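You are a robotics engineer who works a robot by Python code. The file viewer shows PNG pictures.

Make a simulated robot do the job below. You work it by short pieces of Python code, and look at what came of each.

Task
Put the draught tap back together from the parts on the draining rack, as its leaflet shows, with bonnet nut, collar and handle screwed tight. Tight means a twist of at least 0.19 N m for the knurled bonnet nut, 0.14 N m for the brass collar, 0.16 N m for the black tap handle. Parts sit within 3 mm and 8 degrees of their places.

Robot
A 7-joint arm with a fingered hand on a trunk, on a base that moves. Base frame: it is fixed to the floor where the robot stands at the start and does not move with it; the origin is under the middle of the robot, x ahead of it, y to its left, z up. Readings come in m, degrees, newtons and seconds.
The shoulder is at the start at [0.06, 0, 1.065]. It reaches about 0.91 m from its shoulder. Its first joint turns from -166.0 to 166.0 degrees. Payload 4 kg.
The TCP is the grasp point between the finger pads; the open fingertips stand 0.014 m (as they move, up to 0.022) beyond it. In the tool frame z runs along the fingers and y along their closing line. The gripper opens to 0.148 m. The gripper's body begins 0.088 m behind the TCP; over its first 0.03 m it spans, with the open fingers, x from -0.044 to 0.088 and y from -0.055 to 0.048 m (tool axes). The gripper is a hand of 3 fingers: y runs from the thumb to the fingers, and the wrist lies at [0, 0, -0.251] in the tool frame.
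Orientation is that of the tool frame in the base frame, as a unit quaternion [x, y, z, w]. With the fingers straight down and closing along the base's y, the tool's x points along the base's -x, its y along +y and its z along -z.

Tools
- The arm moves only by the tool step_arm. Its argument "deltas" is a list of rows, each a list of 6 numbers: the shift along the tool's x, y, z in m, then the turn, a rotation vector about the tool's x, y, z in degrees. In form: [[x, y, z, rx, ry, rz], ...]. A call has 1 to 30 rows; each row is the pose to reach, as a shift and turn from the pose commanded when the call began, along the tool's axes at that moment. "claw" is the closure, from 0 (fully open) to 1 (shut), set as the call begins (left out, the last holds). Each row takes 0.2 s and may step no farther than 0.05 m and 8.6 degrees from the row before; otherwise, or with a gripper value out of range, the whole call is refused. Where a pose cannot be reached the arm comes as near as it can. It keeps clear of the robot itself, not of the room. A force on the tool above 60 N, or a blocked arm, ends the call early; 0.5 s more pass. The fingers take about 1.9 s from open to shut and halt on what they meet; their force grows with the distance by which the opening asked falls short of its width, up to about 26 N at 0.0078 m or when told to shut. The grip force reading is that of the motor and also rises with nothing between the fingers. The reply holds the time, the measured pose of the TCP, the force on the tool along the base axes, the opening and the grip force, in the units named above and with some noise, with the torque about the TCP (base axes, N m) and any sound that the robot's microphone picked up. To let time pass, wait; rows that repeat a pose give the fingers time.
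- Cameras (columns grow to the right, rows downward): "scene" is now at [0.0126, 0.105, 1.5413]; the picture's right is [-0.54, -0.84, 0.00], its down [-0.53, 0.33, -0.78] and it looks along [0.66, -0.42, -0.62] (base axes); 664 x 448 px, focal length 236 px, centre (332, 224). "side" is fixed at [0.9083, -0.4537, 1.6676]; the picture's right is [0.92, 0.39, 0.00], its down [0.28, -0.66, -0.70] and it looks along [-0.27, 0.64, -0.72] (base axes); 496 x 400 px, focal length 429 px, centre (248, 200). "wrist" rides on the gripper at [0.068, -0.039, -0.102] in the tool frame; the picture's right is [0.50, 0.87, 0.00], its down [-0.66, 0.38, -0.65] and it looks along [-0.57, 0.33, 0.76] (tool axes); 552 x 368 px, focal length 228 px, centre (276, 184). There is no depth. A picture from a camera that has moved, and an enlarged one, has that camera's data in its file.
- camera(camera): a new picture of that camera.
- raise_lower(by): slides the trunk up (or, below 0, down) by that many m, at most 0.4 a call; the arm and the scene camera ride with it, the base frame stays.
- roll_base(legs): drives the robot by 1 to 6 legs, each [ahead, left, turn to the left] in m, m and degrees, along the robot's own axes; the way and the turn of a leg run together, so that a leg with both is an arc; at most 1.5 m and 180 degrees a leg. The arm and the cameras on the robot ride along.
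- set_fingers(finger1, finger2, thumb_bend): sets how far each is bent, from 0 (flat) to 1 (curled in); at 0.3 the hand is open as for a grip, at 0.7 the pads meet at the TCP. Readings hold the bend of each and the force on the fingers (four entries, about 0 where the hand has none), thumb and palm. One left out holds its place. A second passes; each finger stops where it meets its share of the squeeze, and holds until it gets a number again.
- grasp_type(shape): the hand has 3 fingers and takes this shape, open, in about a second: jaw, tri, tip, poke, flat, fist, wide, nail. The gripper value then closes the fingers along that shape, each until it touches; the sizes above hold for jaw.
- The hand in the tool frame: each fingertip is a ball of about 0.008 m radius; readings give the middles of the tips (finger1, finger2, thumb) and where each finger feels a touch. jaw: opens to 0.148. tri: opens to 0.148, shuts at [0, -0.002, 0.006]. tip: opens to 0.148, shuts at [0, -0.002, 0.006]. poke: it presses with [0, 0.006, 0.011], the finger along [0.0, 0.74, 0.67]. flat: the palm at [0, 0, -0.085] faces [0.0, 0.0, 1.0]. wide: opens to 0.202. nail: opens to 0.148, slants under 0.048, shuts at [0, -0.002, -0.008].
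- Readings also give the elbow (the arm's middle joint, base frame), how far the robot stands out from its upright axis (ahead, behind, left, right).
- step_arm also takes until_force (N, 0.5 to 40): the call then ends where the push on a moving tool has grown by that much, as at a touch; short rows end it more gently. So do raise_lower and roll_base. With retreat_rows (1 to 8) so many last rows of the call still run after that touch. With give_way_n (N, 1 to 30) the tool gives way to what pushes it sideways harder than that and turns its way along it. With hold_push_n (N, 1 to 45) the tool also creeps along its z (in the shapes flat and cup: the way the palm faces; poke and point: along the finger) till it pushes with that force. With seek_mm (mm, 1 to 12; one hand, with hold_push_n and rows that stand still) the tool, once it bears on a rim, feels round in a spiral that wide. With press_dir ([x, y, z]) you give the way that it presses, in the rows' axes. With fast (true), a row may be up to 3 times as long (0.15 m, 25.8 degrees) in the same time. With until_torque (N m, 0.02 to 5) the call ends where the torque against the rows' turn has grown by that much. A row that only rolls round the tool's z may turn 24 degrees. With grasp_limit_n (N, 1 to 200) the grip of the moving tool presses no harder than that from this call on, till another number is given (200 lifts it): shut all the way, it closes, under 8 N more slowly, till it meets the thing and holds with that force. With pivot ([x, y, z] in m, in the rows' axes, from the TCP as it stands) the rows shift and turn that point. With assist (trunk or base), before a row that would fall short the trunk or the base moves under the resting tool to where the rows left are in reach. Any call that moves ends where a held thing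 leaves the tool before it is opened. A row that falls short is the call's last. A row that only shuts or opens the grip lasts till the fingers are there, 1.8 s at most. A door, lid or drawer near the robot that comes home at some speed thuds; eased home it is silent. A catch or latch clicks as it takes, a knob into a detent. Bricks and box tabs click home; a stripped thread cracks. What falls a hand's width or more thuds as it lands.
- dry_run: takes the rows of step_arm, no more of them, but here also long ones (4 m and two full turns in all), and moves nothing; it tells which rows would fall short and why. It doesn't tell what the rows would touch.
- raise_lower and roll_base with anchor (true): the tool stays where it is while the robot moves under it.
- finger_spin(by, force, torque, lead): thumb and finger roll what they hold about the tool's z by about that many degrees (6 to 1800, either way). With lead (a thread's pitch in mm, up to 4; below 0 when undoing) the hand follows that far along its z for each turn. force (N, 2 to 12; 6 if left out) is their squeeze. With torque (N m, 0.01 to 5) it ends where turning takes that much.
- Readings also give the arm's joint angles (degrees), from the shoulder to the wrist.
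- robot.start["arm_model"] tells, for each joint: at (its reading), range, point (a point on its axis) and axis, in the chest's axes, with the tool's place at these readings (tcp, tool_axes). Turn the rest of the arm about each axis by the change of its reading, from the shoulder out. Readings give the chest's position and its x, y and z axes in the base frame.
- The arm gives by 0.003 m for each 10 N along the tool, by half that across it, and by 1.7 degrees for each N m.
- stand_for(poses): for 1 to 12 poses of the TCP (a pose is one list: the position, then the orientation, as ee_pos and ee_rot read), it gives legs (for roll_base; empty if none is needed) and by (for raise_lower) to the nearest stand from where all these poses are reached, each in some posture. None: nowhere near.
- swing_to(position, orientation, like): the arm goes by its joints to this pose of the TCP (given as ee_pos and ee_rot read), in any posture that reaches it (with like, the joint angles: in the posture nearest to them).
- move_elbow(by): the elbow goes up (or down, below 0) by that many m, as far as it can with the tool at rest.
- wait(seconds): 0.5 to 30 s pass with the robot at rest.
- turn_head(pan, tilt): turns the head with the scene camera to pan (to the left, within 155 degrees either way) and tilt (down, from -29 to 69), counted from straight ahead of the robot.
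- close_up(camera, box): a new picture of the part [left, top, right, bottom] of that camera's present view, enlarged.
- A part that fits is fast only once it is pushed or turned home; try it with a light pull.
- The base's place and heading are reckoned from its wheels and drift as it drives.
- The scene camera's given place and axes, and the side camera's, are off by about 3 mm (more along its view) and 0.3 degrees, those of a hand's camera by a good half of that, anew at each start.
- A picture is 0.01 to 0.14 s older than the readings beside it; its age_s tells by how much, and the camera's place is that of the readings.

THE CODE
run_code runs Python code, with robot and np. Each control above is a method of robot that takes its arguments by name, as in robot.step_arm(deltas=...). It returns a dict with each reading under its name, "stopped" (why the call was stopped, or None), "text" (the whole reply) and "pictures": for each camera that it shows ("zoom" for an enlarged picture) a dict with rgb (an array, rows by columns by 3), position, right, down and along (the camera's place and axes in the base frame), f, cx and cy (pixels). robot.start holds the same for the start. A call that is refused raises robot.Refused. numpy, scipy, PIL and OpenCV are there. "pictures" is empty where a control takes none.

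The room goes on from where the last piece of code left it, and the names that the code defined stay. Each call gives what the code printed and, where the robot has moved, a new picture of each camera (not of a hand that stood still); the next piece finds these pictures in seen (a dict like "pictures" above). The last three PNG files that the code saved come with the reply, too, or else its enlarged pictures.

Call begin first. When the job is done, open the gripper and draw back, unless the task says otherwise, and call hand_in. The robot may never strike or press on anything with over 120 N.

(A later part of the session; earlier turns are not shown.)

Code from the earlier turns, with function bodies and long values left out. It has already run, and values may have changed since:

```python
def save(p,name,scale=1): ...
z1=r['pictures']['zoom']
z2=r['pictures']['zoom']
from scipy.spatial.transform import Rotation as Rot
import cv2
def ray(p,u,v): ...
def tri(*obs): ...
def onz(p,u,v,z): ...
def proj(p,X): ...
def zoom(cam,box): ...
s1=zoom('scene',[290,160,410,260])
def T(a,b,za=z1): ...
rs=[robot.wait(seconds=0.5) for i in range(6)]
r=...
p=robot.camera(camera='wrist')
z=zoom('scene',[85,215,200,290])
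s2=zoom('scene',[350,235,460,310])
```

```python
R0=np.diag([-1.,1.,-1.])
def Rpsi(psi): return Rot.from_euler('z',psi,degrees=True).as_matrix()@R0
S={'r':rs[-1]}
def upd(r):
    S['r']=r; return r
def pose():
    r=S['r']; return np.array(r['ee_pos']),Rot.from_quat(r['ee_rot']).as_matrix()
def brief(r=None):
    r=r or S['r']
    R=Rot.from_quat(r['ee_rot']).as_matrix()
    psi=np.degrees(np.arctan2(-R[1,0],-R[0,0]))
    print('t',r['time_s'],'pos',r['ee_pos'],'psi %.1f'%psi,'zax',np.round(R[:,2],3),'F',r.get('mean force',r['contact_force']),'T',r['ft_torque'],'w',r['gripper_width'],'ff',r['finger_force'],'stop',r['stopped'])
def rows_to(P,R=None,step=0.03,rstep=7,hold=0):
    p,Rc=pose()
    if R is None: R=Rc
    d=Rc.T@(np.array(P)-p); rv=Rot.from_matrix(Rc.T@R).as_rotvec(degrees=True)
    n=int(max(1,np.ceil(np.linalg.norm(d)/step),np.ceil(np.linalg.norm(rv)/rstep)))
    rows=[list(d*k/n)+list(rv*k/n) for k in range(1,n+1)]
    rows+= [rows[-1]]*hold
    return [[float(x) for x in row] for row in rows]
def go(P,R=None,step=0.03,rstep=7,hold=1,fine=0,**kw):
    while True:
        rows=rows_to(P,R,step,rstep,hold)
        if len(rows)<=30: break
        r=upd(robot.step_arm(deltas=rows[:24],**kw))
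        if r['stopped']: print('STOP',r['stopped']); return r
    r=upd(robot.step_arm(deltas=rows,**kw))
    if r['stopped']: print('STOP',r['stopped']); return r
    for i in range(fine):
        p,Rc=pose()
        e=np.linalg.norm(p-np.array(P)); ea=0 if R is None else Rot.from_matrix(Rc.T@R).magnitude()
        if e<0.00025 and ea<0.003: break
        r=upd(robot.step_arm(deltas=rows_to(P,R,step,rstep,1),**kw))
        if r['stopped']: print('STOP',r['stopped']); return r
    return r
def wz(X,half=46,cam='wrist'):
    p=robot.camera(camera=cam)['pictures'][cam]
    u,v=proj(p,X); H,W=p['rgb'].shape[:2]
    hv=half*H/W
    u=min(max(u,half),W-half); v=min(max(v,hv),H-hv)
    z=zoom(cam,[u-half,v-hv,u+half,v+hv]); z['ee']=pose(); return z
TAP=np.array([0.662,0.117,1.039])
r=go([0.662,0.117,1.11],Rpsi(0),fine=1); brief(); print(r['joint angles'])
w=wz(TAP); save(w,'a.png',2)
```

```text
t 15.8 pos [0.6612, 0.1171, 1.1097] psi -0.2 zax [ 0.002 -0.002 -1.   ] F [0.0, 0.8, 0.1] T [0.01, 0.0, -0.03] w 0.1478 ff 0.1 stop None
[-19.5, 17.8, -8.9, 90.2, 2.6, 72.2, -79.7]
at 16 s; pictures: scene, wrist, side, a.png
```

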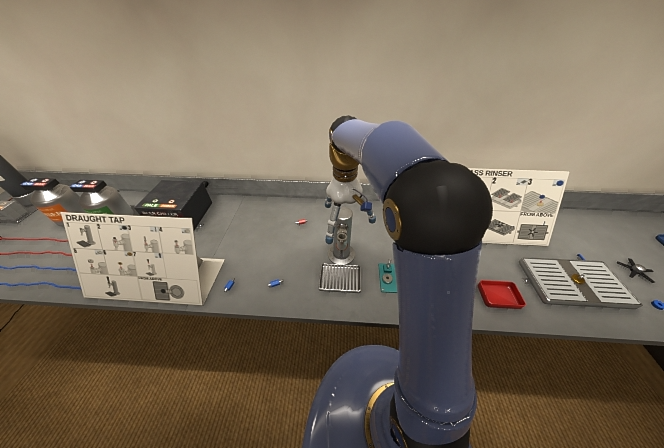

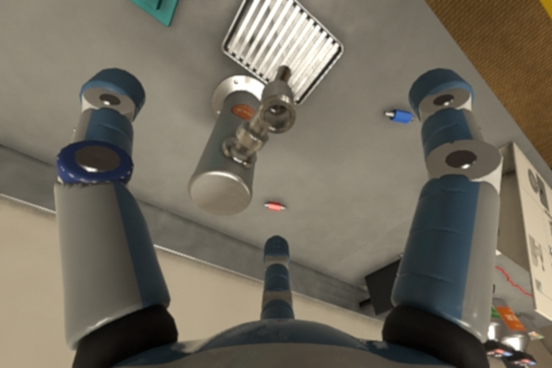

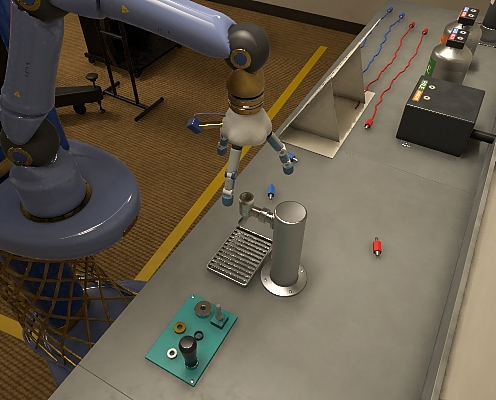

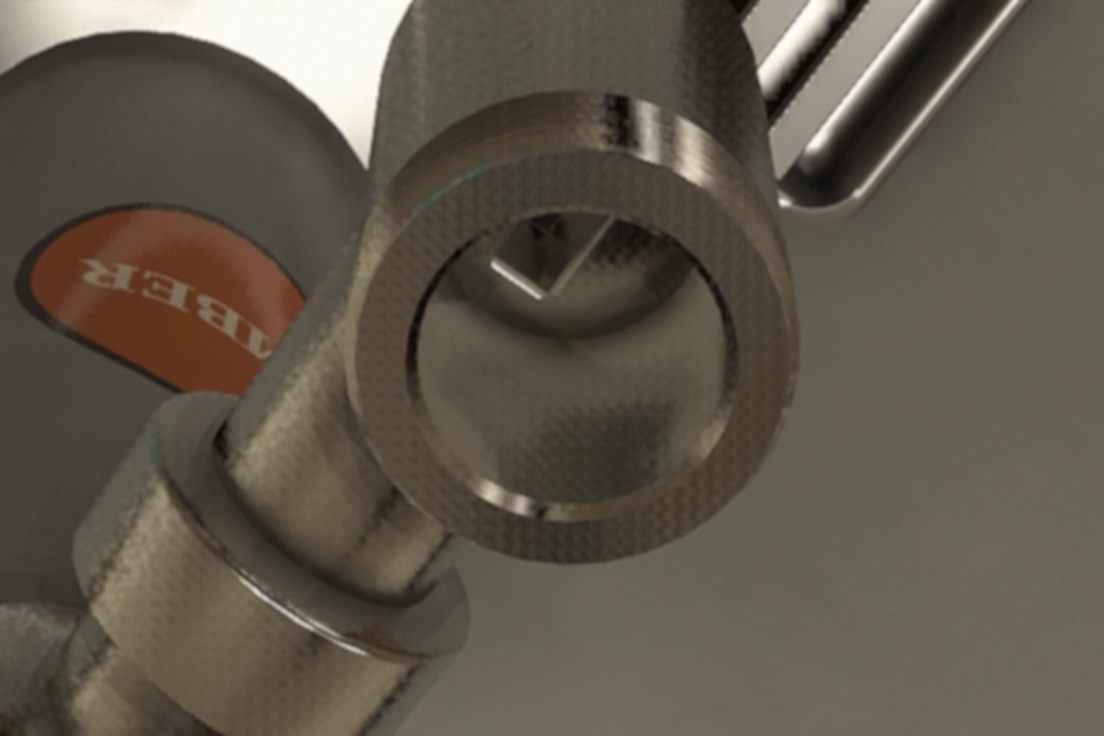

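```python
views=[w]
for psi in [60,-60,-120,-180]:
    r=go([0.662,0.117,1.11],Rpsi(psi),fine=1); brief()
    views.append(wz(TAP))
def montage(ps,name,cols=2,scale=1):
    ims=[p['rgb'] if isinstance(p,dict) else p for p in ps]
    H=max(i.shape[0] for i in ims);W=max(i.shape[1] for i in ims)
    rows=(len(ims)+cols-1)//cols
    M=np.zeros((rows*H,cols*W,3),np.uint8)
    for k,i in enumerate(ims): M[(k//cols)*H:(k//cols)*H+i.shape[0],(k%cols)*W:(k%cols)*W+i.shape[1]]=i
    save({'rgb':M},name,scale)
montage(views[1:],'a.png',2,1.3)
```

```text
t 19.0 pos [0.6608, 0.1157, 1.1114] psi 60.3 zax [-0.007 -0.004 -1.   ] F [0.4, -0.1, 0.1] T [0.02, 0.0, 0.01] w 0.1478 ff 0.1 stop None
t 23.8 pos [0.6618, 0.1169, 1.1104] psi -60.0 zax [ 0.003  0.005 -1.   ] F [-0.8, -0.4, 0.6] T [-0.02, 0.03, 0.0] w 0.1478 ff 0.1 stop None
t 26.7 pos [0.6623, 0.1166, 1.1101] psi -120.2 zax [ 0.003  0.002 -1.   ] F [-0.1, 0.2, -0.2] T [0.01, -0.03, 0.0] w 0.1478 ff 0.1 stop None
t 29.6 pos [0.6618, 0.1141, 1.1095] psi -179.9 zax [ 0.002 -0.004 -1.   ] F [-0.9, -0.4, -0.1] T [0.03, -0.06, 0.0] w 0.1478 ff 0.1 stop None
at 30 s; pictures: scene, wrist, side, a.png
```

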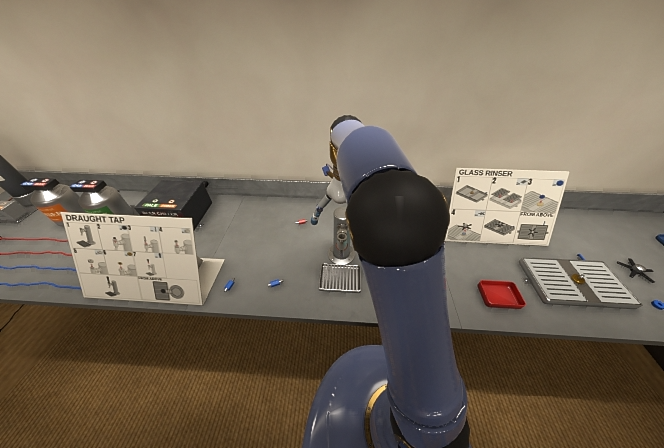

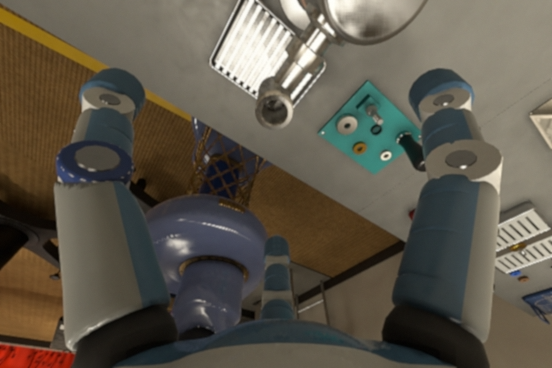

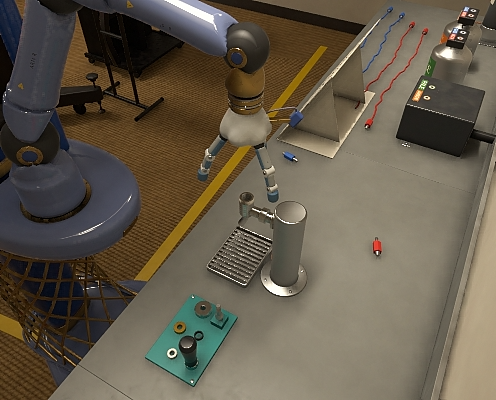

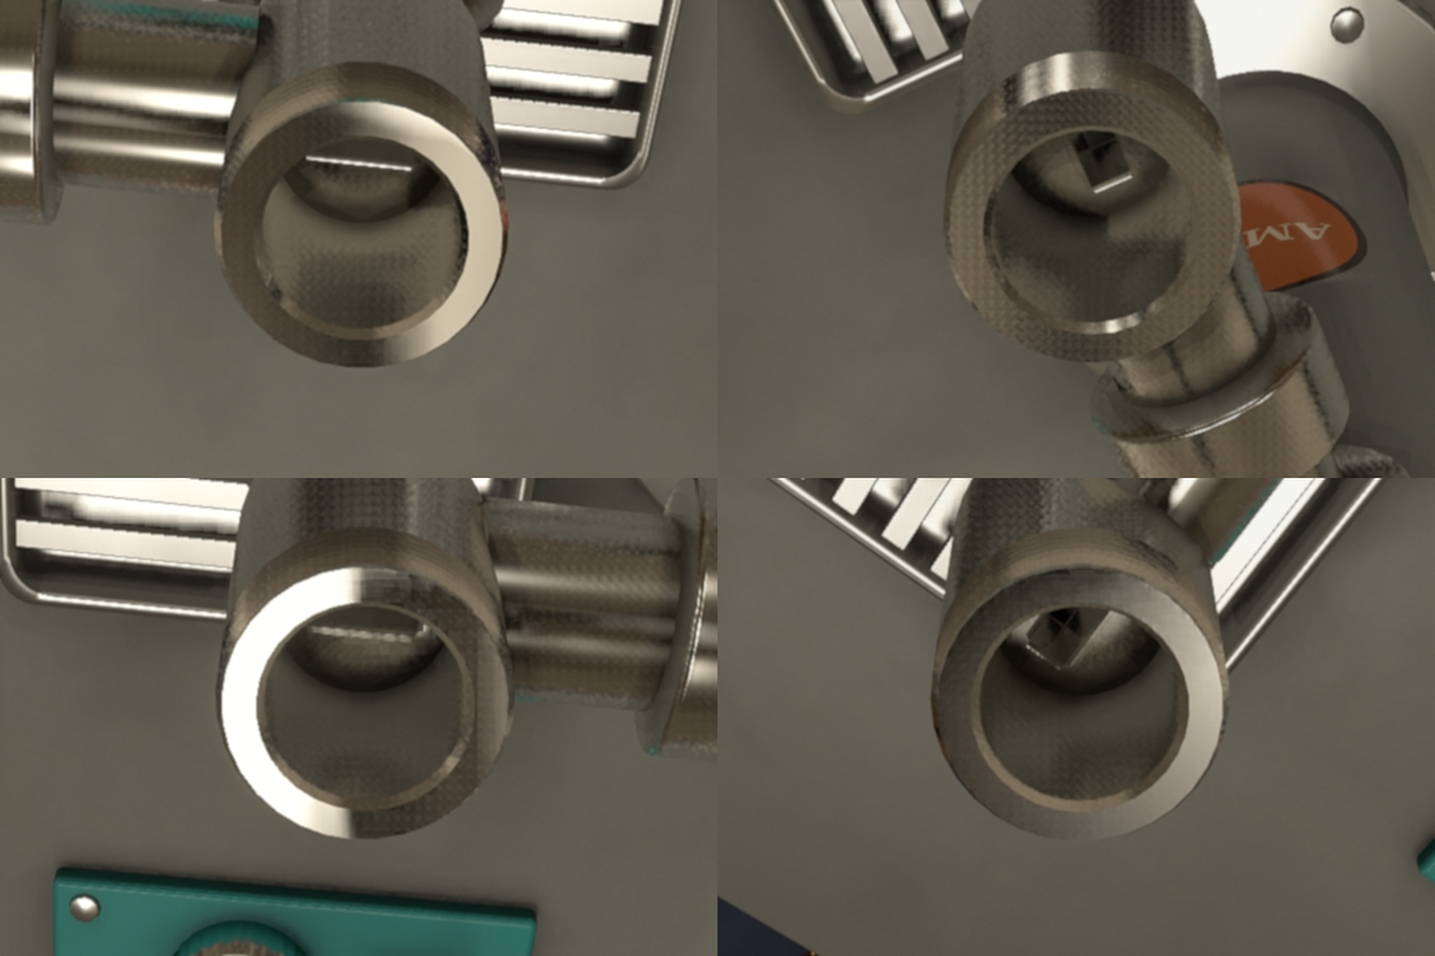

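```python
for i in range(3): upd(robot.wait(seconds=0.5)); brief()
print(S['r']['joint angles'])
RK=np.array([0.635,-0.11,0.835])
go([0.635,-0.11,1.11],Rpsi(-180)); brief()
rviews=[]
for psi in [-180,-120,-60,0,60]:
    r=go([0.635,-0.11,0.99],Rpsi(psi)); brief(); upd(robot.wait(seconds=0.5)); brief()
    rviews.append(wz(RK,half=100))
montage(rviews,'a.png',2,1.3)
```

```text
t 30.1 pos [0.6615, 0.1143, 1.1095] psi -179.8 zax [ 0.    -0.004 -1.   ] F [0.06, 0.19, -0.01] T [-0.01, -0.02, 0.01] w 0.1478 ff 0.1 stop None
t 30.6 pos [0.6616, 0.1143, 1.1094] psi -179.9 zax [ 0.    -0.004 -1.   ] F [-0.21, -0.3, -0.13] T [0.01, 0.01, -0.02] w 0.1478 ff 0.0 stop None
t 31.1 pos [0.6616, 0.1143, 1.1094] psi -179.9 zax [ 0.    -0.004 -1.   ] F [0.07, -0.25, 0.22] T [0.01, 0.02, 0.02] w 0.1478 ff 0.0 stop None
[-41.2, 20.9, -37.5, 90.1, 12.8, 73.5, 91.3]
t 33.2 pos [0.6361, -0.1104, 1.1102] psi -179.8 zax [ 0.    -0.004 -1.   ] F [0.2, 0.2, 0.4] T [0.0, 0.04, -0.01] w 0.1478 ff 0.1 stop None
t 35.1 pos [0.6357, -0.1081, 0.9913] psi -180.0 zax [ 0.     0.004 -1.   ] F [0.3, 0.7, -0.5] T [-0.01, 0.0, -0.02] w 0.1478 ff 0.0 stop None
t 35.6 pos [0.6357, -0.1081, 0.9912] psi -180.0 zax [ 0.     0.004 -1.   ] F [0.0, -0.01, 0.09] T [-0.02, -0.03, 0.03] w 0.1478 ff 0.0 stop None
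t 37.8 pos [0.6349, -0.1111, 0.9886] psi -119.8 zax [ 0.  0. -1.] F [-0.3, 0.1, 0.6] T [0.03, 0.01, 0.03] w 0.1478 ff 0.1 stop None
t 38.3 pos [0.6349, -0.1111, 0.9885] psi -120.0 zax [-0.002 -0.001 -1.   ] F [0.08, 0.05, 0.07] T [0.01, 0.0, -0.01] w 0.1478 ff 0.1 stop None
t 40.7 pos [0.6354, -0.1087, 0.9915] psi -60.2 zax [ 0.004 -0.    -1.   ] F [-0.5, -0.5, 0.1] T [0.02, 0.03, 0.0] w 0.1478 ff 0.0 stop None
t 41.2 pos [0.6354, -0.1087, 0.9913] psi -60.2 zax [ 0.004 -0.    -1.   ] F [-0.37, 0.04, 0.35] T [0.0, 0.01, 0.0] w 0.1478 ff 0.0 stop None
t 43.4 pos [0.6348, -0.1115, 0.9898] psi 0.2 zax [-0.     0.002 -1.   ] F [0.5, 0.8, 0.6] T [0.0, -0.03, 0.01] w 0.1478 ff 0.0 stop None
t 43.9 pos [0.6349, -0.1115, 0.9898] psi -0.0 zax [ 0.002  0.002 -1.   ] F [-0.11, 0.04, 0.04] T [0.0, 0.03, 0.01] w 0.1478 ff 0.0 stop None
t 46.0 pos [0.6334, -0.109, 0.9895] psi 60.3 zax [-0.005  0.001 -1.   ] F [-1.0, -0.2, -0.6] T [-0.03, 0.0, 0.0] w 0.1478 ff 0.1 stop None
t 46.5 pos [0.6334, -0.1089, 0.9895] psi 60.1 zax [-0.004 -0.    -1.   ] F [-0.34, 0.37, -0.32] T [0.03, -0.02, -0.02] w 0.1478 ff 0.1 stop None
at 47 s; pictures: scene, wrist, side, a.png
```

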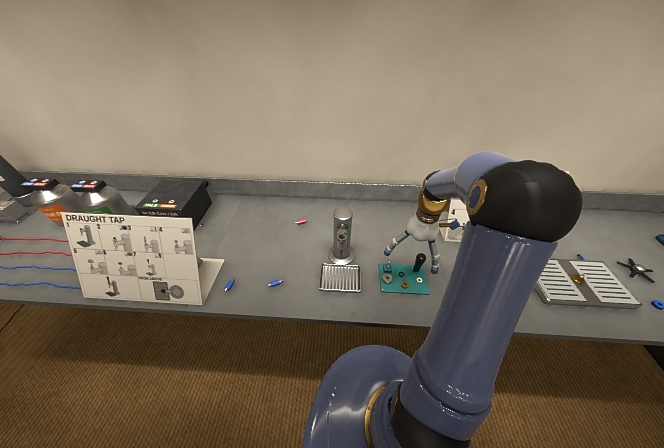

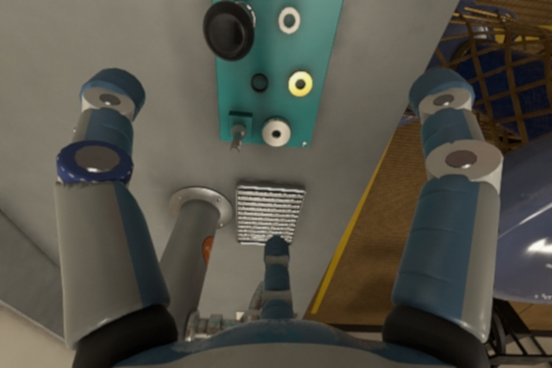

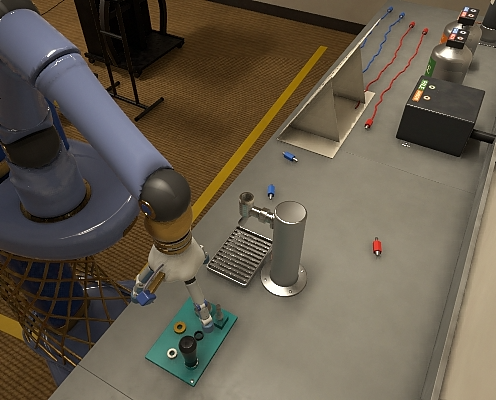

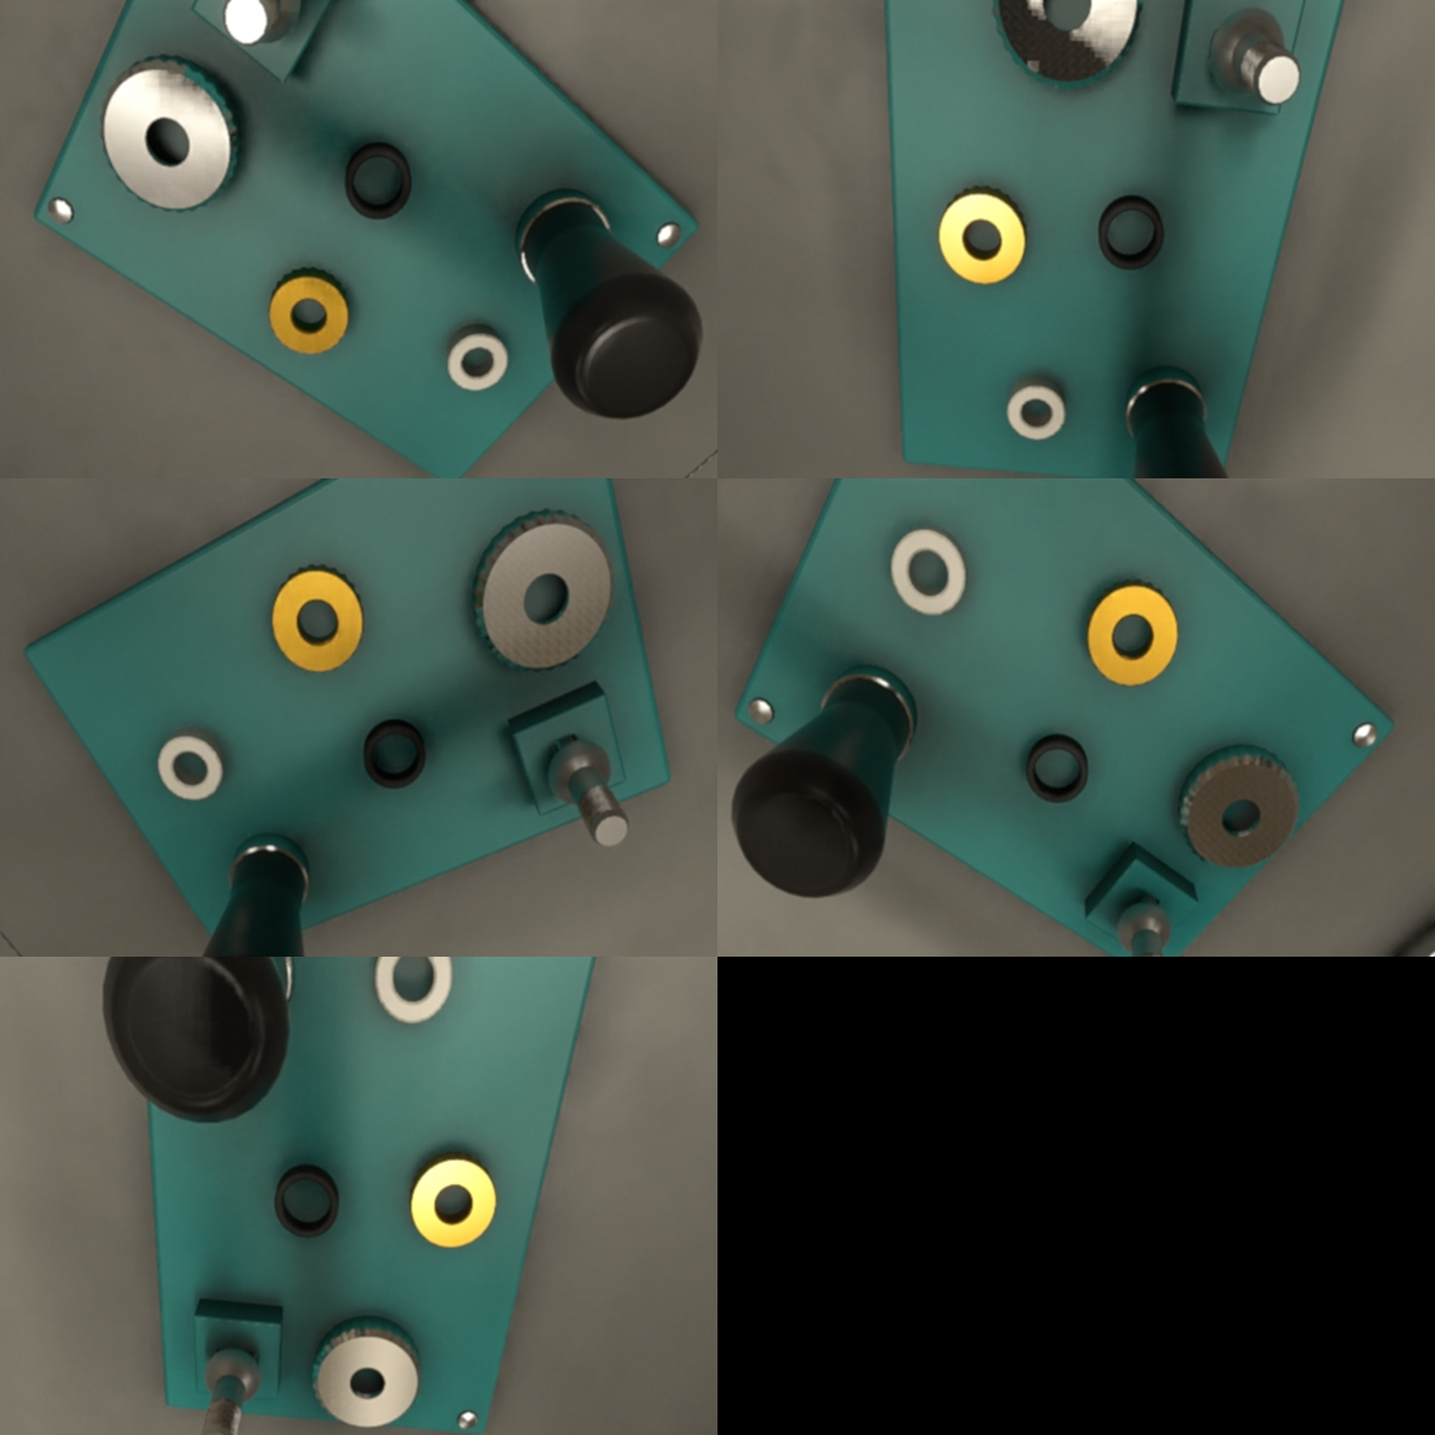

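```python
from scipy.optimize import least_squares
from scipy import ndimage as ndi
CAL={'t':np.zeros(3),'r':np.zeros(3)}
def corr(p,t=None,rv=None):
    # correction in camera's own axes (right,down,along)
    t=CAL['t'] if t is None else t; rv=CAL['r'] if rv is None else rv
    M=np.array([p['right'],p['down'],p['along']],float).T
    U,_,Vt=np.linalg.svd(M); M=U@Vt
    M2=M@Rot.from_rotvec(rv).as_matrix()
    q=dict(p); q['position']=np.array(p['position'])+M@t
    q['right'],q['down'],q['along']=M2[:,0],M2[:,1],M2[:,2]
    return q
def projN(p,X):
    q=np.atleast_2d(X)-np.array(p['position']); z=q@np.array(p['along'])
    return np.stack([p['cx']+p['f']*(q@np.array(p['right']))/z,p['cy']+p['f']*(q@np.array(p['down']))/z],1)
def onzN(p,uv,z):
    uv=np.atleast_2d(uv)
    d=np.array(p['along'])[None]+np.outer((uv[:,0]-p['cx'])/p['f'],p['right'])+np.outer((uv[:,1]-p['cy'])/p['f'],p['down'])
    o=np.array(p['position']); return o+d*((z-o[2])/d[:,2])[:,None]
def circ(c,r,n=72,a0=0,a1=360):
    a=np.radians(np.linspace(a0,a1,n,endpoint=False)); return np.array(c)+r*np.stack([np.cos(a),np.sin(a),0*a],1)
def contours(p,kind,X):
    im=p['rgb'].astype(float)
    ch=im[...,0]
    u,v=proj(p,X)
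    H,W=ch.shape
    if not(0<u<W and 0<v<H): return None
    rr=55
    sub=ch[max(0,int(v-rr)):int(v+rr),max(0,int(u-rr)):int(u+rr)]
    hi=np.percentile(sub,95); lo=np.percentile(sub,30)
    up=cv2.resize(ch,None,fx=4,fy=4,interpolation=cv2.INTER_CUBIC)
    m=(up>(hi*0.55+lo*0.45)).astype(np.uint8)
    cs,h=cv2.findContours(m,cv2.RETR_CCOMP,cv2.CHAIN_APPROX_NONE)
    best=None
    for i,c in enumerate(cs):
        if h[0][i][3]>=0 and len(c)>150:
            pts=(c[:,0,:]+0.5)/4
            d=np.linalg.norm(pts.mean(0)-[u,v])
            if d<35 and (best is None or d<best[0]):
                o=(cs[h[0][i][3]][:,0,:]+0.5)/4
                best=(d,pts[::8],o[::12])
    if best is None: return None
    if best[2][:,1].min()<1 or best[2][:,1].max()>H-1: return best[1],None
    return best[1],best[2]
F0={'white':[0.6207,-0.1646,0.8403],'collar':[0.6063,-0.1087,0.8391]}
obs=[]
for k,p in enumerate(rviews):
    for j,n in enumerate(F0):
        c=contours(p,n,F0[n])
        print(k,n,None if c is None else (len(c[0]),None if c[1] is None else len(c[1])))
        if c is not None:
            obs.append((p,j,0,c[0]))
            if c[1] is not None: obs.append((p,j,1,c[1]))
def res(x,det=False):
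    out=[]
    for p,j,io,pts in obs:
        q=corr(p,x[:3],x[3:6]); f=x[6+5*j:11+5*j]
        P=onzN(q,pts,f[2]); e=(np.linalg.norm(P[:,:2]-f[:2],axis=1)-f[3+io])*1000
        out.append(e/np.sqrt(len(e))/0.1)
        if det: print(j,io,np.round(P[:,:2].mean(0)-f[:2],5)*1000,e.std().round(3))
    out.append(x[:3]/0.0016); out.append(x[3:6]/np.radians(0.17))
    return np.concatenate(out)
x0=np.r_[np.zeros(6),F0['white'],0.005,0.01,F0['collar'],0.005,0.014]
sol=least_squares(res,x0,x_scale=0.001); print(sol.x, sol.cost); res(sol.x,True);
```

```text
0 white (36, 42)
0 collar (40, 57)
1 white (34, 41)
1 collar (44, 64)
2 white (39, 46)
2 collar (50, 69)
3 white (49, 58)
3 collar (50, 69)
4 white None
4 collar (43, 63)
[-0.0008 -0.0028 -0.0027  0.0068  0.0038 -0.0032  0.6207 -0.1672  0.8202
  0.0058  0.0103  0.6051 -0.1079  0.8192  0.0063  0.0133] 419.8725472600109
0 0 [0.51 0.44] 0.366
0 1 [0.46 0.42] 0.325
1 0 [0.19 0.52] 0.365
1 1 [0.52 0.8 ] 0.418
0 0 [-0.11 -1.05] 0.872
0 1 [-0.2  -0.82] 0.847
1 0 [-0.1  -1.26] 0.952
1 1 [-0.15 -0.96] 0.919
0 0 [-0.87  1.03] 0.877
0 1 [-0.89  1.06] 0.913
1 0 [-0.66  1.12] 0.817
1 1 [-0.85  1.22] 0.902
0 0 [ 0.55 -0.19] 0.447
0 1 [ 0.31 -0.25] 0.411
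1 0 [0.61 0.2 ] 0.564
1 1 [0.26 0.09] 0.484
1 0 [-0.12 -0.71] 0.437
1 1 [-0.18 -0.95] 0.451
at 47 s; pictures: none, as the robot has not moved
```

```python
for p in rviews: print(p['position'],p['f'],p['cx'],p['cy'],p['ee'][0], p['ee'][1].T@(p['position']-p['ee'][0]))
def undist(p,pts,k1):
    x=(pts[:,0]-p['cx'])/p['f']; y=(pts[:,1]-p['cy'])/p['f']; s=1+k1*(x*x+y*y)
    return np.stack([x*s*p['f']+p['cx'],y*s*p['f']+p['cy']],1)
def res2(x,det=False,usek=1):
    out=[]
    for p,j,io,pts in obs:
        k=[i for i,q in enumerate(rviews) if q is p][0]
        q=corr(p,x[:3],x[3:6]); f=x[6+5*j:11+5*j]
        P=onzN(q,undist(p,pts,x[16]*usek),f[2]); P[:,:2]+=x[17+2*k:19+2*k]; e=(np.linalg.norm(P[:,:2]-f[:2],axis=1)-f[3+io])*1000
        out.append(e/np.sqrt(len(e))/0.1)
        if det: print(k,j,io,np.round(P[:,:2].mean(0)-f[:2],5)*1000,e.std().round(3))
    out.append(x[:3]/0.0016); out.append(x[3:6]/np.radians(0.17)); out.append(x[17:]/0.001); out.append([x[16]/0.3])
    return np.concatenate(out)
for usek in [0,1]:
    sol=least_squares(res2,np.r_[x0,0,np.zeros(10)],x_scale=0.001,kwargs={'usek':usek}); print(sol.x, sol.cost); res2(sol.x,True,usek);
```

```text
[ 0.7038 -0.0698  1.0937] 628.0 273.0 457.7 [ 0.6357 -0.1081  0.9912] [ 0.0681 -0.0387 -0.1023]
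[ 0.6351 -0.0345  1.0914] 628.3 274.9 469.8 [ 0.6349 -0.1111  0.9885] [ 0.0663 -0.0382 -0.103 ]
[ 0.5662 -0.0699  1.0931] 628.0 278.8 463.2 [ 0.6354 -0.1087  0.9913] [ 0.0678 -0.0403 -0.1021]
[ 0.5678 -0.1504  1.092 ] 628.3 273.0 463.7 [ 0.6349 -0.1115  0.9898] [ 0.0669 -0.0387 -0.1024]
[ 0.6342 -0.1872  1.0917] 628.0 281.5 465.7 [ 0.6334 -0.1089  0.9895] [ 0.0677 -0.0393 -0.1022]
[-0.0001  0.0003  0.0003 -0.0007 -0.0003 -0.0002  0.6215 -0.1631  0.8408
  0.0054  0.0096  0.6074 -0.108   0.8403  0.0058  0.0123 -0.     -0.0002
 -0.0006  0.0001  0.0013  0.0006 -0.0011 -0.0007 -0.0001  0.0001  0.0005] 9.423981465053973
0 0 0 [0.18 0.07] 0.073
0 0 1 [0.13 0.05] 0.078
0 1 0 [0.01 0.04] 0.045
0 1 1 [0.32 0.29] 0.082
1 0 0 [0.02 0.14] 0.065
1 0 1 [-0.07  0.35] 0.108
1 1 0 [0.05 0.02] 0.061
1 1 1 [0.01 0.3 ] 0.042
2 0 0 [-0.08  0.05] 0.062
2 0 1 [-0.1   0.08] 0.071
2 1 0 [-0.08  0.05] 0.078
2 1 1 [-0.25  0.14] 0.077
3 0 0 [-0.03 -0.07] 0.053
3 0 1 [-0.24 -0.13] 0.047
3 1 0 [-0.07 -0.1 ] 0.05
3 1 1 [-0.39 -0.2 ] 0.057
4 1 0 [ 0.02 -0.1 ] 0.045
4 1 1 [-0.03 -0.32] 0.039
[-0.0001  0.0003  0.0003 -0.0006 -0.0002 -0.0002  0.6214 -0.1632  0.8405
  0.0054  0.0096  0.6073 -0.108   0.8401  0.0058  0.0123  0.0032 -0.0002
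 -0.0006  0.0001  0.0013  0.0006 -0.0011 -0.0006 -0.0001  0.0001  0.0005] 9.317608487313244
0 0 0 [0.17 0.08] 0.071
0 0 1 [0.13 0.06] 0.077
0 1 0 [0.02 0.02] 0.046
0 1 1 [0.32 0.28] 0.077
1 0 0 [0.02 0.14] 0.066
1 0 1 [-0.06  0.35] 0.107
1 1 0 [0.05 0.02] 0.058
1 1 1 [0.01 0.3 ] 0.039
2 0 0 [-0.07  0.05] 0.066
2 0 1 [-0.08  0.09] 0.069
2 1 0 [-0.1   0.05] 0.071
2 1 1 [-0.27  0.14] 0.086
3 0 0 [-0.04 -0.08] 0.052
3 0 1 [-0.26 -0.14] 0.048
3 1 0 [-0.06 -0.09] 0.057
3 1 1 [-0.38 -0.19] 0.051
4 1 0 [ 0.02 -0.1 ] 0.046
4 1 1 [-0.03 -0.32] 0.038
at 47 s; pictures: none, as the robot has not moved
```

```python
def camrel(p):
    P,R=p['ee']; M=np.array([p['right'],p['down'],p['along']]).T
    return R.T@(p['position']-P), R.T@M
for p in views+rviews:
    t,M=camrel(p); print(t, Rot.from_matrix(M).as_rotvec(degrees=True))
def meas(p,n,z,r=None):
    c=contours(p,n,F0[n]); P=onzN(p,c[0],z)
    s=least_squares(lambda x:np.linalg.norm(P[:,:2]-x[:2],axis=1)-x[2],np.r_[P[:,:2].mean(0),0.005],x_scale=0.001); return s.x
for d in [[0,0,0],[0,0,0],[0.002,0,0],[0.002,0,0],[-0.002,0,0],[-0.002,0,0],[0,0.002,0],[0,0.002,0],[0,-0.002,0],[0,-0.002,0]]:
    R=pose()[1]; dd=[float(a) for a in R.T@np.array(d)]
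    upd(robot.step_arm(deltas=[dd+[0,0,0]]*3)); upd(robot.wait(seconds=0.5))
    w=wz(F0['collar']); print(d,pose()[0],w['position'],camrel(w)[0],meas(w,'collar',0.8403) if contours(w,'collar',F0['collar']) else None, S['r']['chest position'],S['r']['robot x, y, heading'])
```

```text
[ 0.0681 -0.0392 -0.1022] [-36.9655 -21.4201  57.3556]
[ 0.0674 -0.0387 -0.1005] [-36.9325 -21.4856  57.3264]
[ 0.0673 -0.0389 -0.1014] [-36.7953 -21.3652  57.3021]
[ 0.0682 -0.0395 -0.1025] [-36.9224 -21.4328  57.1934]
[ 0.0673 -0.0406 -0.1027] [-37.1707 -21.2905  57.0809]
[ 0.0681 -0.0387 -0.1023] [-36.9422 -21.3002  57.5087]
[ 0.0663 -0.0382 -0.103 ] [-36.9374 -21.3594  57.4307]
[ 0.0678 -0.0403 -0.1021] [-37.0745 -21.2747  57.3425]
[ 0.0669 -0.0387 -0.1024] [-36.9416 -21.3164  57.3331]
[ 0.0677 -0.0393 -0.1022] [-37.0384 -21.3719  57.2813]
[0, 0, 0] [ 0.6334 -0.1089  0.9895] [ 0.6342 -0.1872  1.0917] [ 0.0677 -0.0393 -0.1022] [ 0.607  -0.1091  0.0059] [0.1566, 0.0191, 1.1143] [0.1548, 0.0169, -0.2]
[0, 0, 0] [ 0.6334 -0.1089  0.9895] [ 0.6342 -0.1872  1.0917] [ 0.0677 -0.0393 -0.1022] [ 0.607  -0.1091  0.0058] [0.1566, 0.0191, 1.1143] [0.1548, 0.0169, -0.2]
[0.002, 0, 0] [ 0.6368 -0.11    0.9897] [ 0.6362 -0.1882  1.0911] [ 0.0683 -0.0381 -0.1014] [ 0.6075 -0.1091  0.0058] [0.1566, 0.0191, 1.1143] [0.1548, 0.0169, -0.2]
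[0.002, 0, 0] [ 0.6383 -0.1094  0.989 ] [ 0.6382 -0.1888  1.092 ] [ 0.0691 -0.0391 -0.103 ] [ 0.6069 -0.1093  0.0059] [0.1566, 0.0191, 1.1143] [0.1548, 0.0169, -0.2]
[-0.002, 0, 0] [ 0.6369 -0.1083  0.9896] [ 0.6366 -0.1864  1.0909] [ 0.0681 -0.0383 -0.1013] [ 0.6064 -0.108   0.0059] [0.1566, 0.0192, 1.1143] [0.1548, 0.0169, -0.2]
[-0.002, 0, 0] [ 0.6356 -0.1087  0.9905] [ 0.6357 -0.1863  1.0931] [ 0.0675 -0.0384 -0.1026] [ 0.6072 -0.1073  0.0058] [0.1566, 0.0191, 1.1143] [0.1548, 0.0169, -0.2]
[0, 0.002, 0] [ 0.6349 -0.1077  0.99  ] [ 0.6338 -0.1867  1.0914] [ 0.0693 -0.038  -0.1014] [ 0.6061 -0.1099  0.0058] [0.1566, 0.0191, 1.1143] [0.1548, 0.0169, -0.2]
[0, 0.002, 0] [ 0.6343 -0.1059  0.9896] [ 0.6348 -0.1834  1.0922] [ 0.0672 -0.0387 -0.1026] [ 0.6072 -0.1084  0.0059] [0.1566, 0.0192, 1.1143] [0.1548, 0.0169, -0.2]
[0, -0.002, 0] [ 0.6355 -0.1072  0.9891] [ 0.6346 -0.1853  1.0929] [ 0.0684 -0.0378 -0.1038] [ 0.6067 -0.1079  0.0059] [0.1566, 0.0191, 1.1143] [0.1548, 0.0169, -0.2]
[0, -0.002, 0] [ 0.6353 -0.1084  0.9898] [ 0.6353 -0.1876  1.0929] [ 0.0689 -0.0391 -0.1031] [ 0.6076 -0.1085  0.0059] [0.1566, 0.0191, 1.1143] [0.1548, 0.0169, -0.2]
at 59 s; pictures: scene, wrist, side, 111_zoom.png, 115_zoom.png, 119_zoom.png
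```

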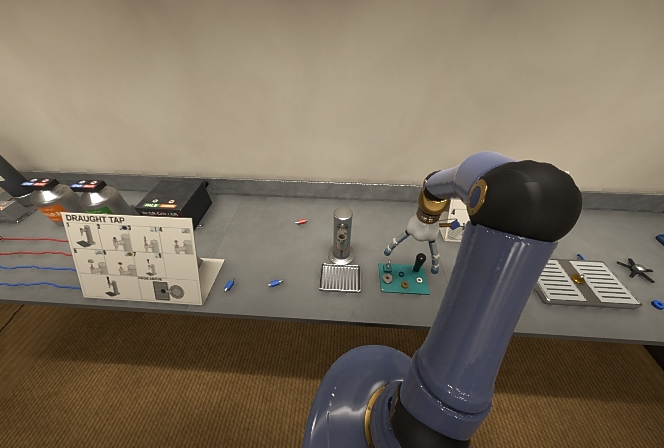

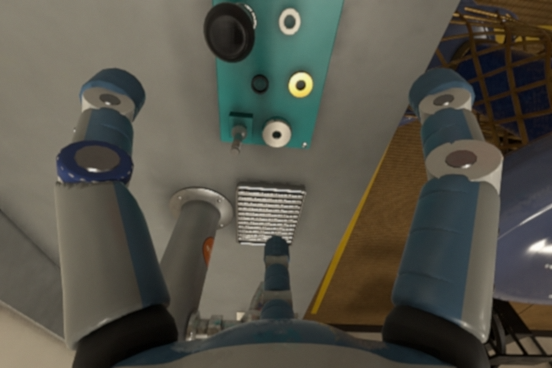

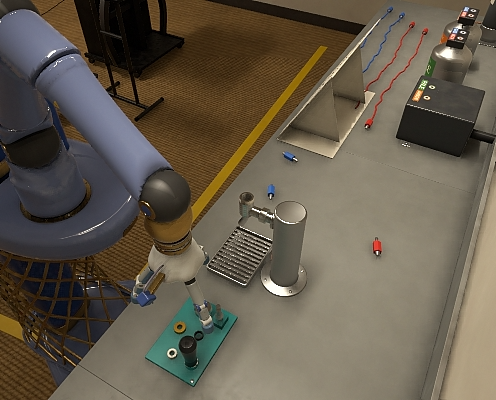

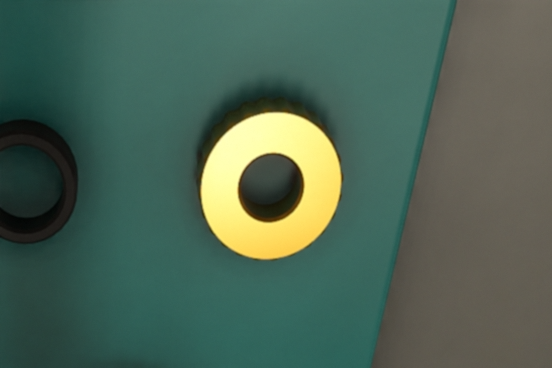

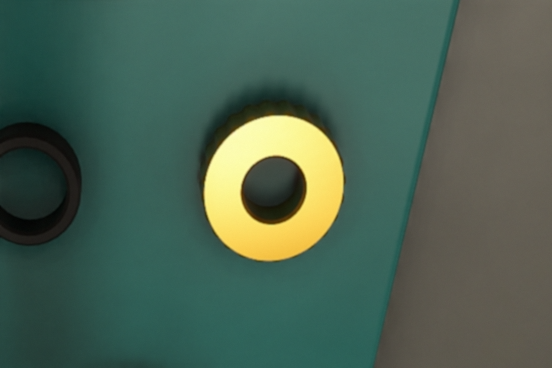

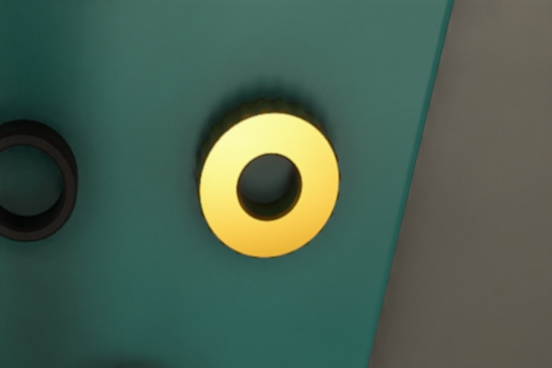

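```python
allv=views+rviews
CT=np.mean([camrel(p)[0] for p in allv],0)
CR=Rot.from_matrix([camrel(p)[1] for p in allv]).mean().as_matrix()
print(CT,CR)
# nominal geometry
a=np.radians(30); CTn=np.array([0.068,-0.039,-0.1023])
C={'P':pose()[0],'R':pose()[1],'n':1,'nr':1}
LOG=[]
def reset_cmd(n=1,keepR=False):
    p,R=pose(); C['P']=p; C['n']=n
    if not keepR: C['R']=R; C['nr']=n
def fuse(p,R,nmax=40):
    e=p-C['P']; er=Rot.from_matrix(R@C['R'].T).as_rotvec()
    LOG.append(np.r_[C['P'],e*1000,np.degrees(er)])
    C['n']=min(C['n']+1,nmax); C['nr']=min(C['nr']+1,nmax)
    C['P']=C['P']+e/C['n']; C['R']=Rot.from_rotvec(er/C['nr']).as_matrix()@C['R']
    return e,er
def mkrows(P,R,step,rstep,hold):
    p,Rc=C['P'],C['R']
    d=Rc.T@(np.array(P)-p); rv=Rot.from_matrix(Rc.T@R).as_rotvec(degrees=True)
    n=int(max(1,np.ceil(np.linalg.norm(d)/step),np.ceil(np.linalg.norm(rv)/rstep)))
    rows=[list(d*k/n)+list(rv*k/n) for k in range(1,n+1)]
    rows+= [rows[-1]]*hold
    return [[float(x) for x in row] for row in rows]
def apply_row(row):
    C['P']=C['P']+C['R']@np.array(row[:3]); C['R']=C['R']@Rot.from_rotvec(row[3:],degrees=True).as_matrix()
def mv(P=None,R=None,step=0.03,rstep=7,hold=2,free=True,**kw):
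    P=C['P'].copy() if P is None else np.array(P,float)
    R=C['R'].copy() if R is None else R
    while True:
        rows=mkrows(P,R,step,rstep,hold); last=len(rows)<=30
        if not last: rows=rows[:24]
        r=upd(robot.step_arm(deltas=rows,**kw))
        if r['stopped']:
            print('STOP:',r['stopped']); reset_cmd(keepR=np.abs(np.array(rows[-1][3:])).max()<0.5); return r
        apply_row(rows[-1])
        if last: break
    p,Rm=pose()
    if free:
        if np.linalg.norm(p-C['P'])>0.004: print('large dev',p-C['P'])
        else: fuse(p,Rm)
    return r
def cmdcam(p):
    # picture with the camera's place taken from the tracked command
    q=dict(p); M=C['R']@CR
    q['rep']=(p['position'],np.array([p['right'],p['down'],p['along']]).T)
    q['position']=C['P']+C['R']@CT; q['right'],q['down'],q['along']=M[:,0],M[:,1],M[:,2]
    q['cmd']=(C['P'].copy(),C['R'].copy()); return q
def wc(X,half=46):
    return cmdcam(wz(X,half))
test=[]
P0=np.array([0.635,-0.11,0.99])
for d in [[0,0,0],[0.002,0,0],[0.004,0,0],[0.002,0,0],[0,0,0],[0,0.002,0],[0,0.004,0],[0,0.002,0],[0,0,0],[0,0,0.002],[0,0,0]]:
    rows=mkrows(P0+d,Rpsi(60),0.03,7,2); upd(robot.step_arm(deltas=rows)); apply_row(rows[-1])
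    w=wc(F0['collar']); test.append((w,pose()))
    print(d,(pose()[0]-C['P'])*1000,meas(w,'collar',0.8403)*1000)
```

```text
[ 0.0675 -0.0392 -0.1021] [[ 0.5003 -0.6549 -0.5664]
 [ 0.8658  0.3787  0.327 ]
 [ 0.0004 -0.654   0.7565]]
[0, 0, 0] [ 0.2 -1.6 -1.2] [ 607.4016 -106.9461    5.848 ]
[0.002, 0, 0] [-0.6  0.2  0.3] [ 607.497  -108.1711    5.8531]
[0.004, 0, 0] [-1.9  0.   0.4] [ 608.3227 -108.0064    5.8478]
[0.002, 0, 0] [-1.3 -1.6 -0.3] [ 607.7419 -107.0036    5.8548]
[0, 0, 0] [-0.7 -1.2  0.5] [ 607.6472 -107.3705    5.8381]
[0, 0.002, 0] [-1.1 -2.3  0.1] [ 607.5572 -107.3589    5.8402]
[0, 0.004, 0] [-0.6 -1.9  1.1] [ 608.4903 -107.7103    5.8055]
[0, 0.002, 0] [-1.2 -0.5  0.5] [ 607.9082 -108.1665    5.831 ]
[0, 0, 0] [-0.5 -1.4  0.1] [ 607.9156 -108.0914    5.8389]
[0, 0, 0.002] [ 0.4  0.1 -0.3] [ 606.8396 -108.0787    5.8701]
[0, 0, 0] [ 0.6 -0.7 -0.1] [ 607.1863 -108.1382    5.8714]
at 66 s; pictures: scene, wrist, side, 147_zoom.png, 150_zoom.png, 153_zoom.png
```

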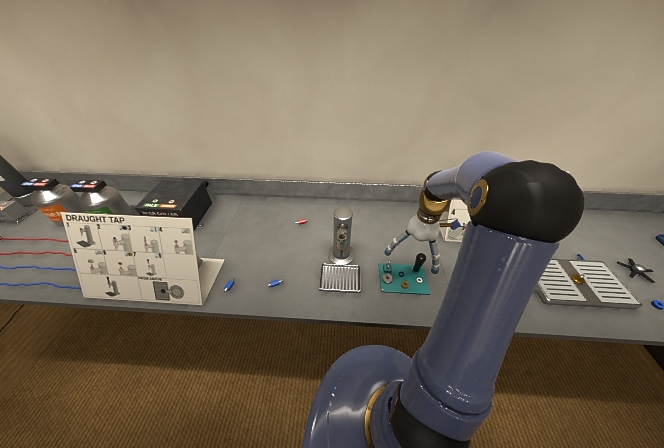

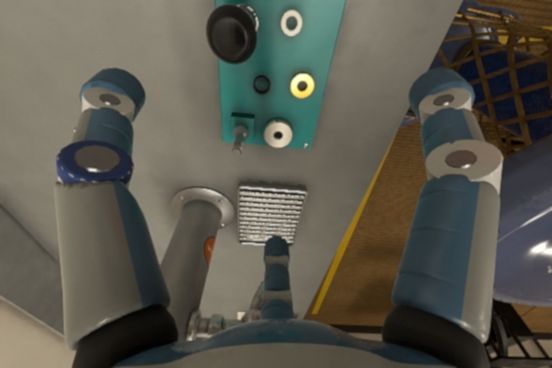

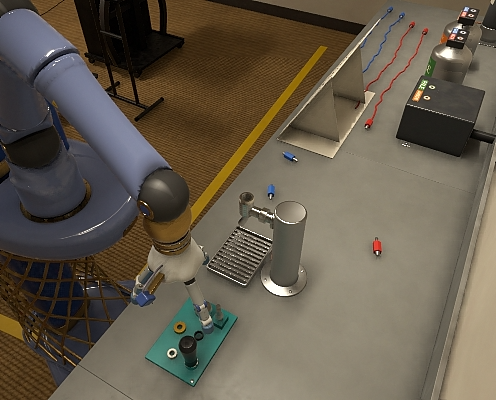

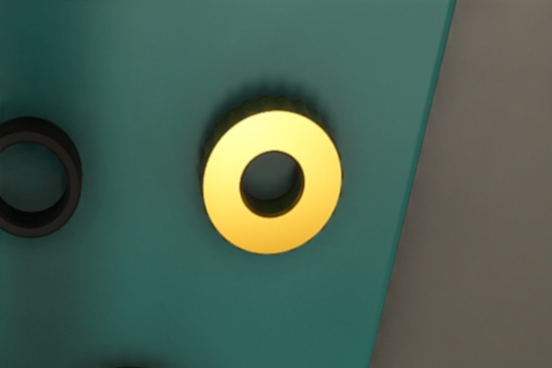

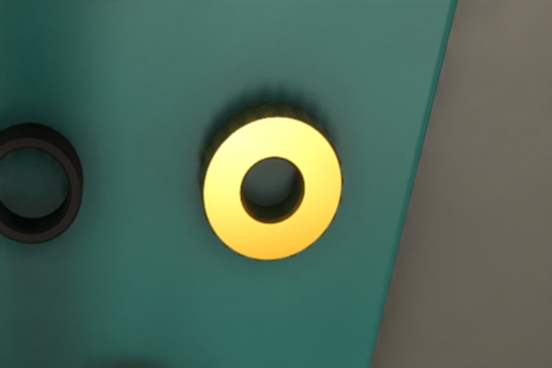

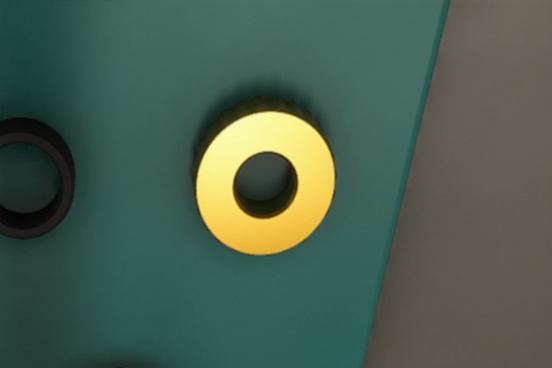

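```python
C['P']=C['P']+np.array([-0.0005,-0.001,0]); C['n']=10; C['nr']=3
mv([0.60,-0.11,1.03],Rpsi(0)); brief()
def claw(c,n=3,**kw):
    r=upd(robot.step_arm(deltas=[[0,0,0,0,0,0]]*n,claw=float(c),**kw)); return r
def hand():
    r=S['r']; print('shape',r['shape'],'w',r['gripper_width'],'ff',r['finger_force'],'bend',r['bend'],'forces',r['finger forces'],'tips',r['fingertips'])
ims=[]
for sh in ['tip','nail']:
    upd(robot.grasp_type(shape=sh)); hand()
    for c in [0.6,0.7,0.8,0.87,0.95]:
        claw(c); print(c,end=' '); hand()
        if c==0.87:
            ims.append(wz(C['P'],half=80)); ims.append(wz(C['P'],half=41,cam='side'))
montage(ims,'a.png',2,1.3)
```

```text
t 68.5 pos [0.5995, -0.1096, 1.0311] psi 0.1 zax [ 0.008  0.004 -1.   ] F [0.15, -0.09, 0.39] T [0.03, -0.01, 0.0] w 0.1478 ff 0.1 stop None
shape tip w 0.1478 ff 0.1 bend [0.3, 0.3, 0.3] forces [0.1, 0.0, 0.1, 0.0, 0.0, 0.1] tips [[0.0702, 0.0403, 0.0056], [-0.0703, 0.0409, 0.0059], [0.0008, -0.0819, 0.0061]]
0.6 shape tip w 0.0589 ff 0.1 bend [0.54, 0.54, 0.54] forces [0.0, 0.0, 0.0, 0.0, 0.0, 0.0] tips [[0.0327, 0.0181, 0.0057], [-0.0324, 0.0188, 0.0063], [0.0005, -0.0373, 0.0063]]
0.7 shape tip w 0.044 ff 0.0 bend [0.58, 0.58, 0.58] forces [0.1, 0.0, 0.1, 0.0, 0.0, 0.0] tips [[0.0254, 0.0149, 0.0054], [-0.026, 0.0151, 0.0058], [-0.0004, -0.0304, 0.0067]]
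0.8 shape tip w 0.0283 ff 0.1 bend [0.63, 0.63, 0.62] forces [0.0, 0.0, 0.0, 0.1, 0.1, 0.0] tips [[0.0186, 0.0114, 0.0058], [-0.0199, 0.011, 0.006], [-0.0002, -0.0218, 0.0062]]
0.87 shape tip w 0.0201 ff 0.2 bend [0.65, 0.65, 0.65] forces [0.0, 0.1, 0.1, 0.0, 0.0, 0.1] tips [[0.0148, 0.0082, 0.0059], [-0.0146, 0.0088, 0.0056], [-0.0001, -0.0173, 0.0056]]
0.95 shape tip w 0.0086 ff 0.1 bend [0.69, 0.69, 0.68] forces [0.1, 0.0, 0.0, 0.0, 0.0, 0.0] tips [[0.0088, 0.0049, 0.0054], [-0.0095, 0.005, 0.0049], [0.0003, -0.0107, 0.0048]]
shape nail w 0.1395 ff 0.1 bend [0.31, 0.31, 0.32] forces [0.1, 0.0, 0.0, 0.0, 0.0, 0.0] tips [[0.07, 0.0406, 0.007], [-0.0691, 0.0398, 0.0065], [0.0003, -0.0805, 0.0065]]
0.6 shape nail w 0.057 ff 0.1 bend [0.59, 0.59, 0.48] forces [0.1, 0.1, 0.0, 0.0, 0.1, 0.1] tips [[0.0279, 0.0167, -0.0026], [-0.0287, 0.0158, -0.0036], [-0.0005, -0.0351, -0.001]]
0.7 shape nail w 0.0418 ff 0.1 bend [0.63, 0.63, 0.51] forces [0.1, 0.0, 0.0, 0.1, 0.0, 0.1] tips [[0.0249, 0.015, -0.0081], [-0.0242, 0.0141, -0.0083], [-0.0002, -0.0304, -0.0086]]
0.8 shape nail w 0.0283 ff 0.0 bend [0.68, 0.68, 0.55] forces [0.0, 0.1, 0.1, 0.0, 0.0, 0.1] tips [[0.0184, 0.0112, -0.0092], [-0.0189, 0.0117, -0.0093], [-0.0004, -0.0226, -0.0083]]
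0.87 shape nail w 0.0182 ff 0.2 bend [0.71, 0.71, 0.58] forces [0.1, 0.0, 0.0, 0.0, 0.1, 0.1] tips [[0.0151, 0.0084, -0.0082], [-0.0156, 0.0074, -0.0079], [0.0007, -0.0176, -0.0085]]
0.95 shape nail w 0.0072 ff 0.0 bend [0.73, 0.73, 0.61] forces [0.0, 0.0, 0.0, 0.0, 0.1, 0.1] tips [[0.0105, 0.0061, -0.0084], [-0.0094, 0.0058, -0.0085], [0.0, -0.0118, -0.0074]]
at 86 s; pictures: scene, wrist, side, a.png
```

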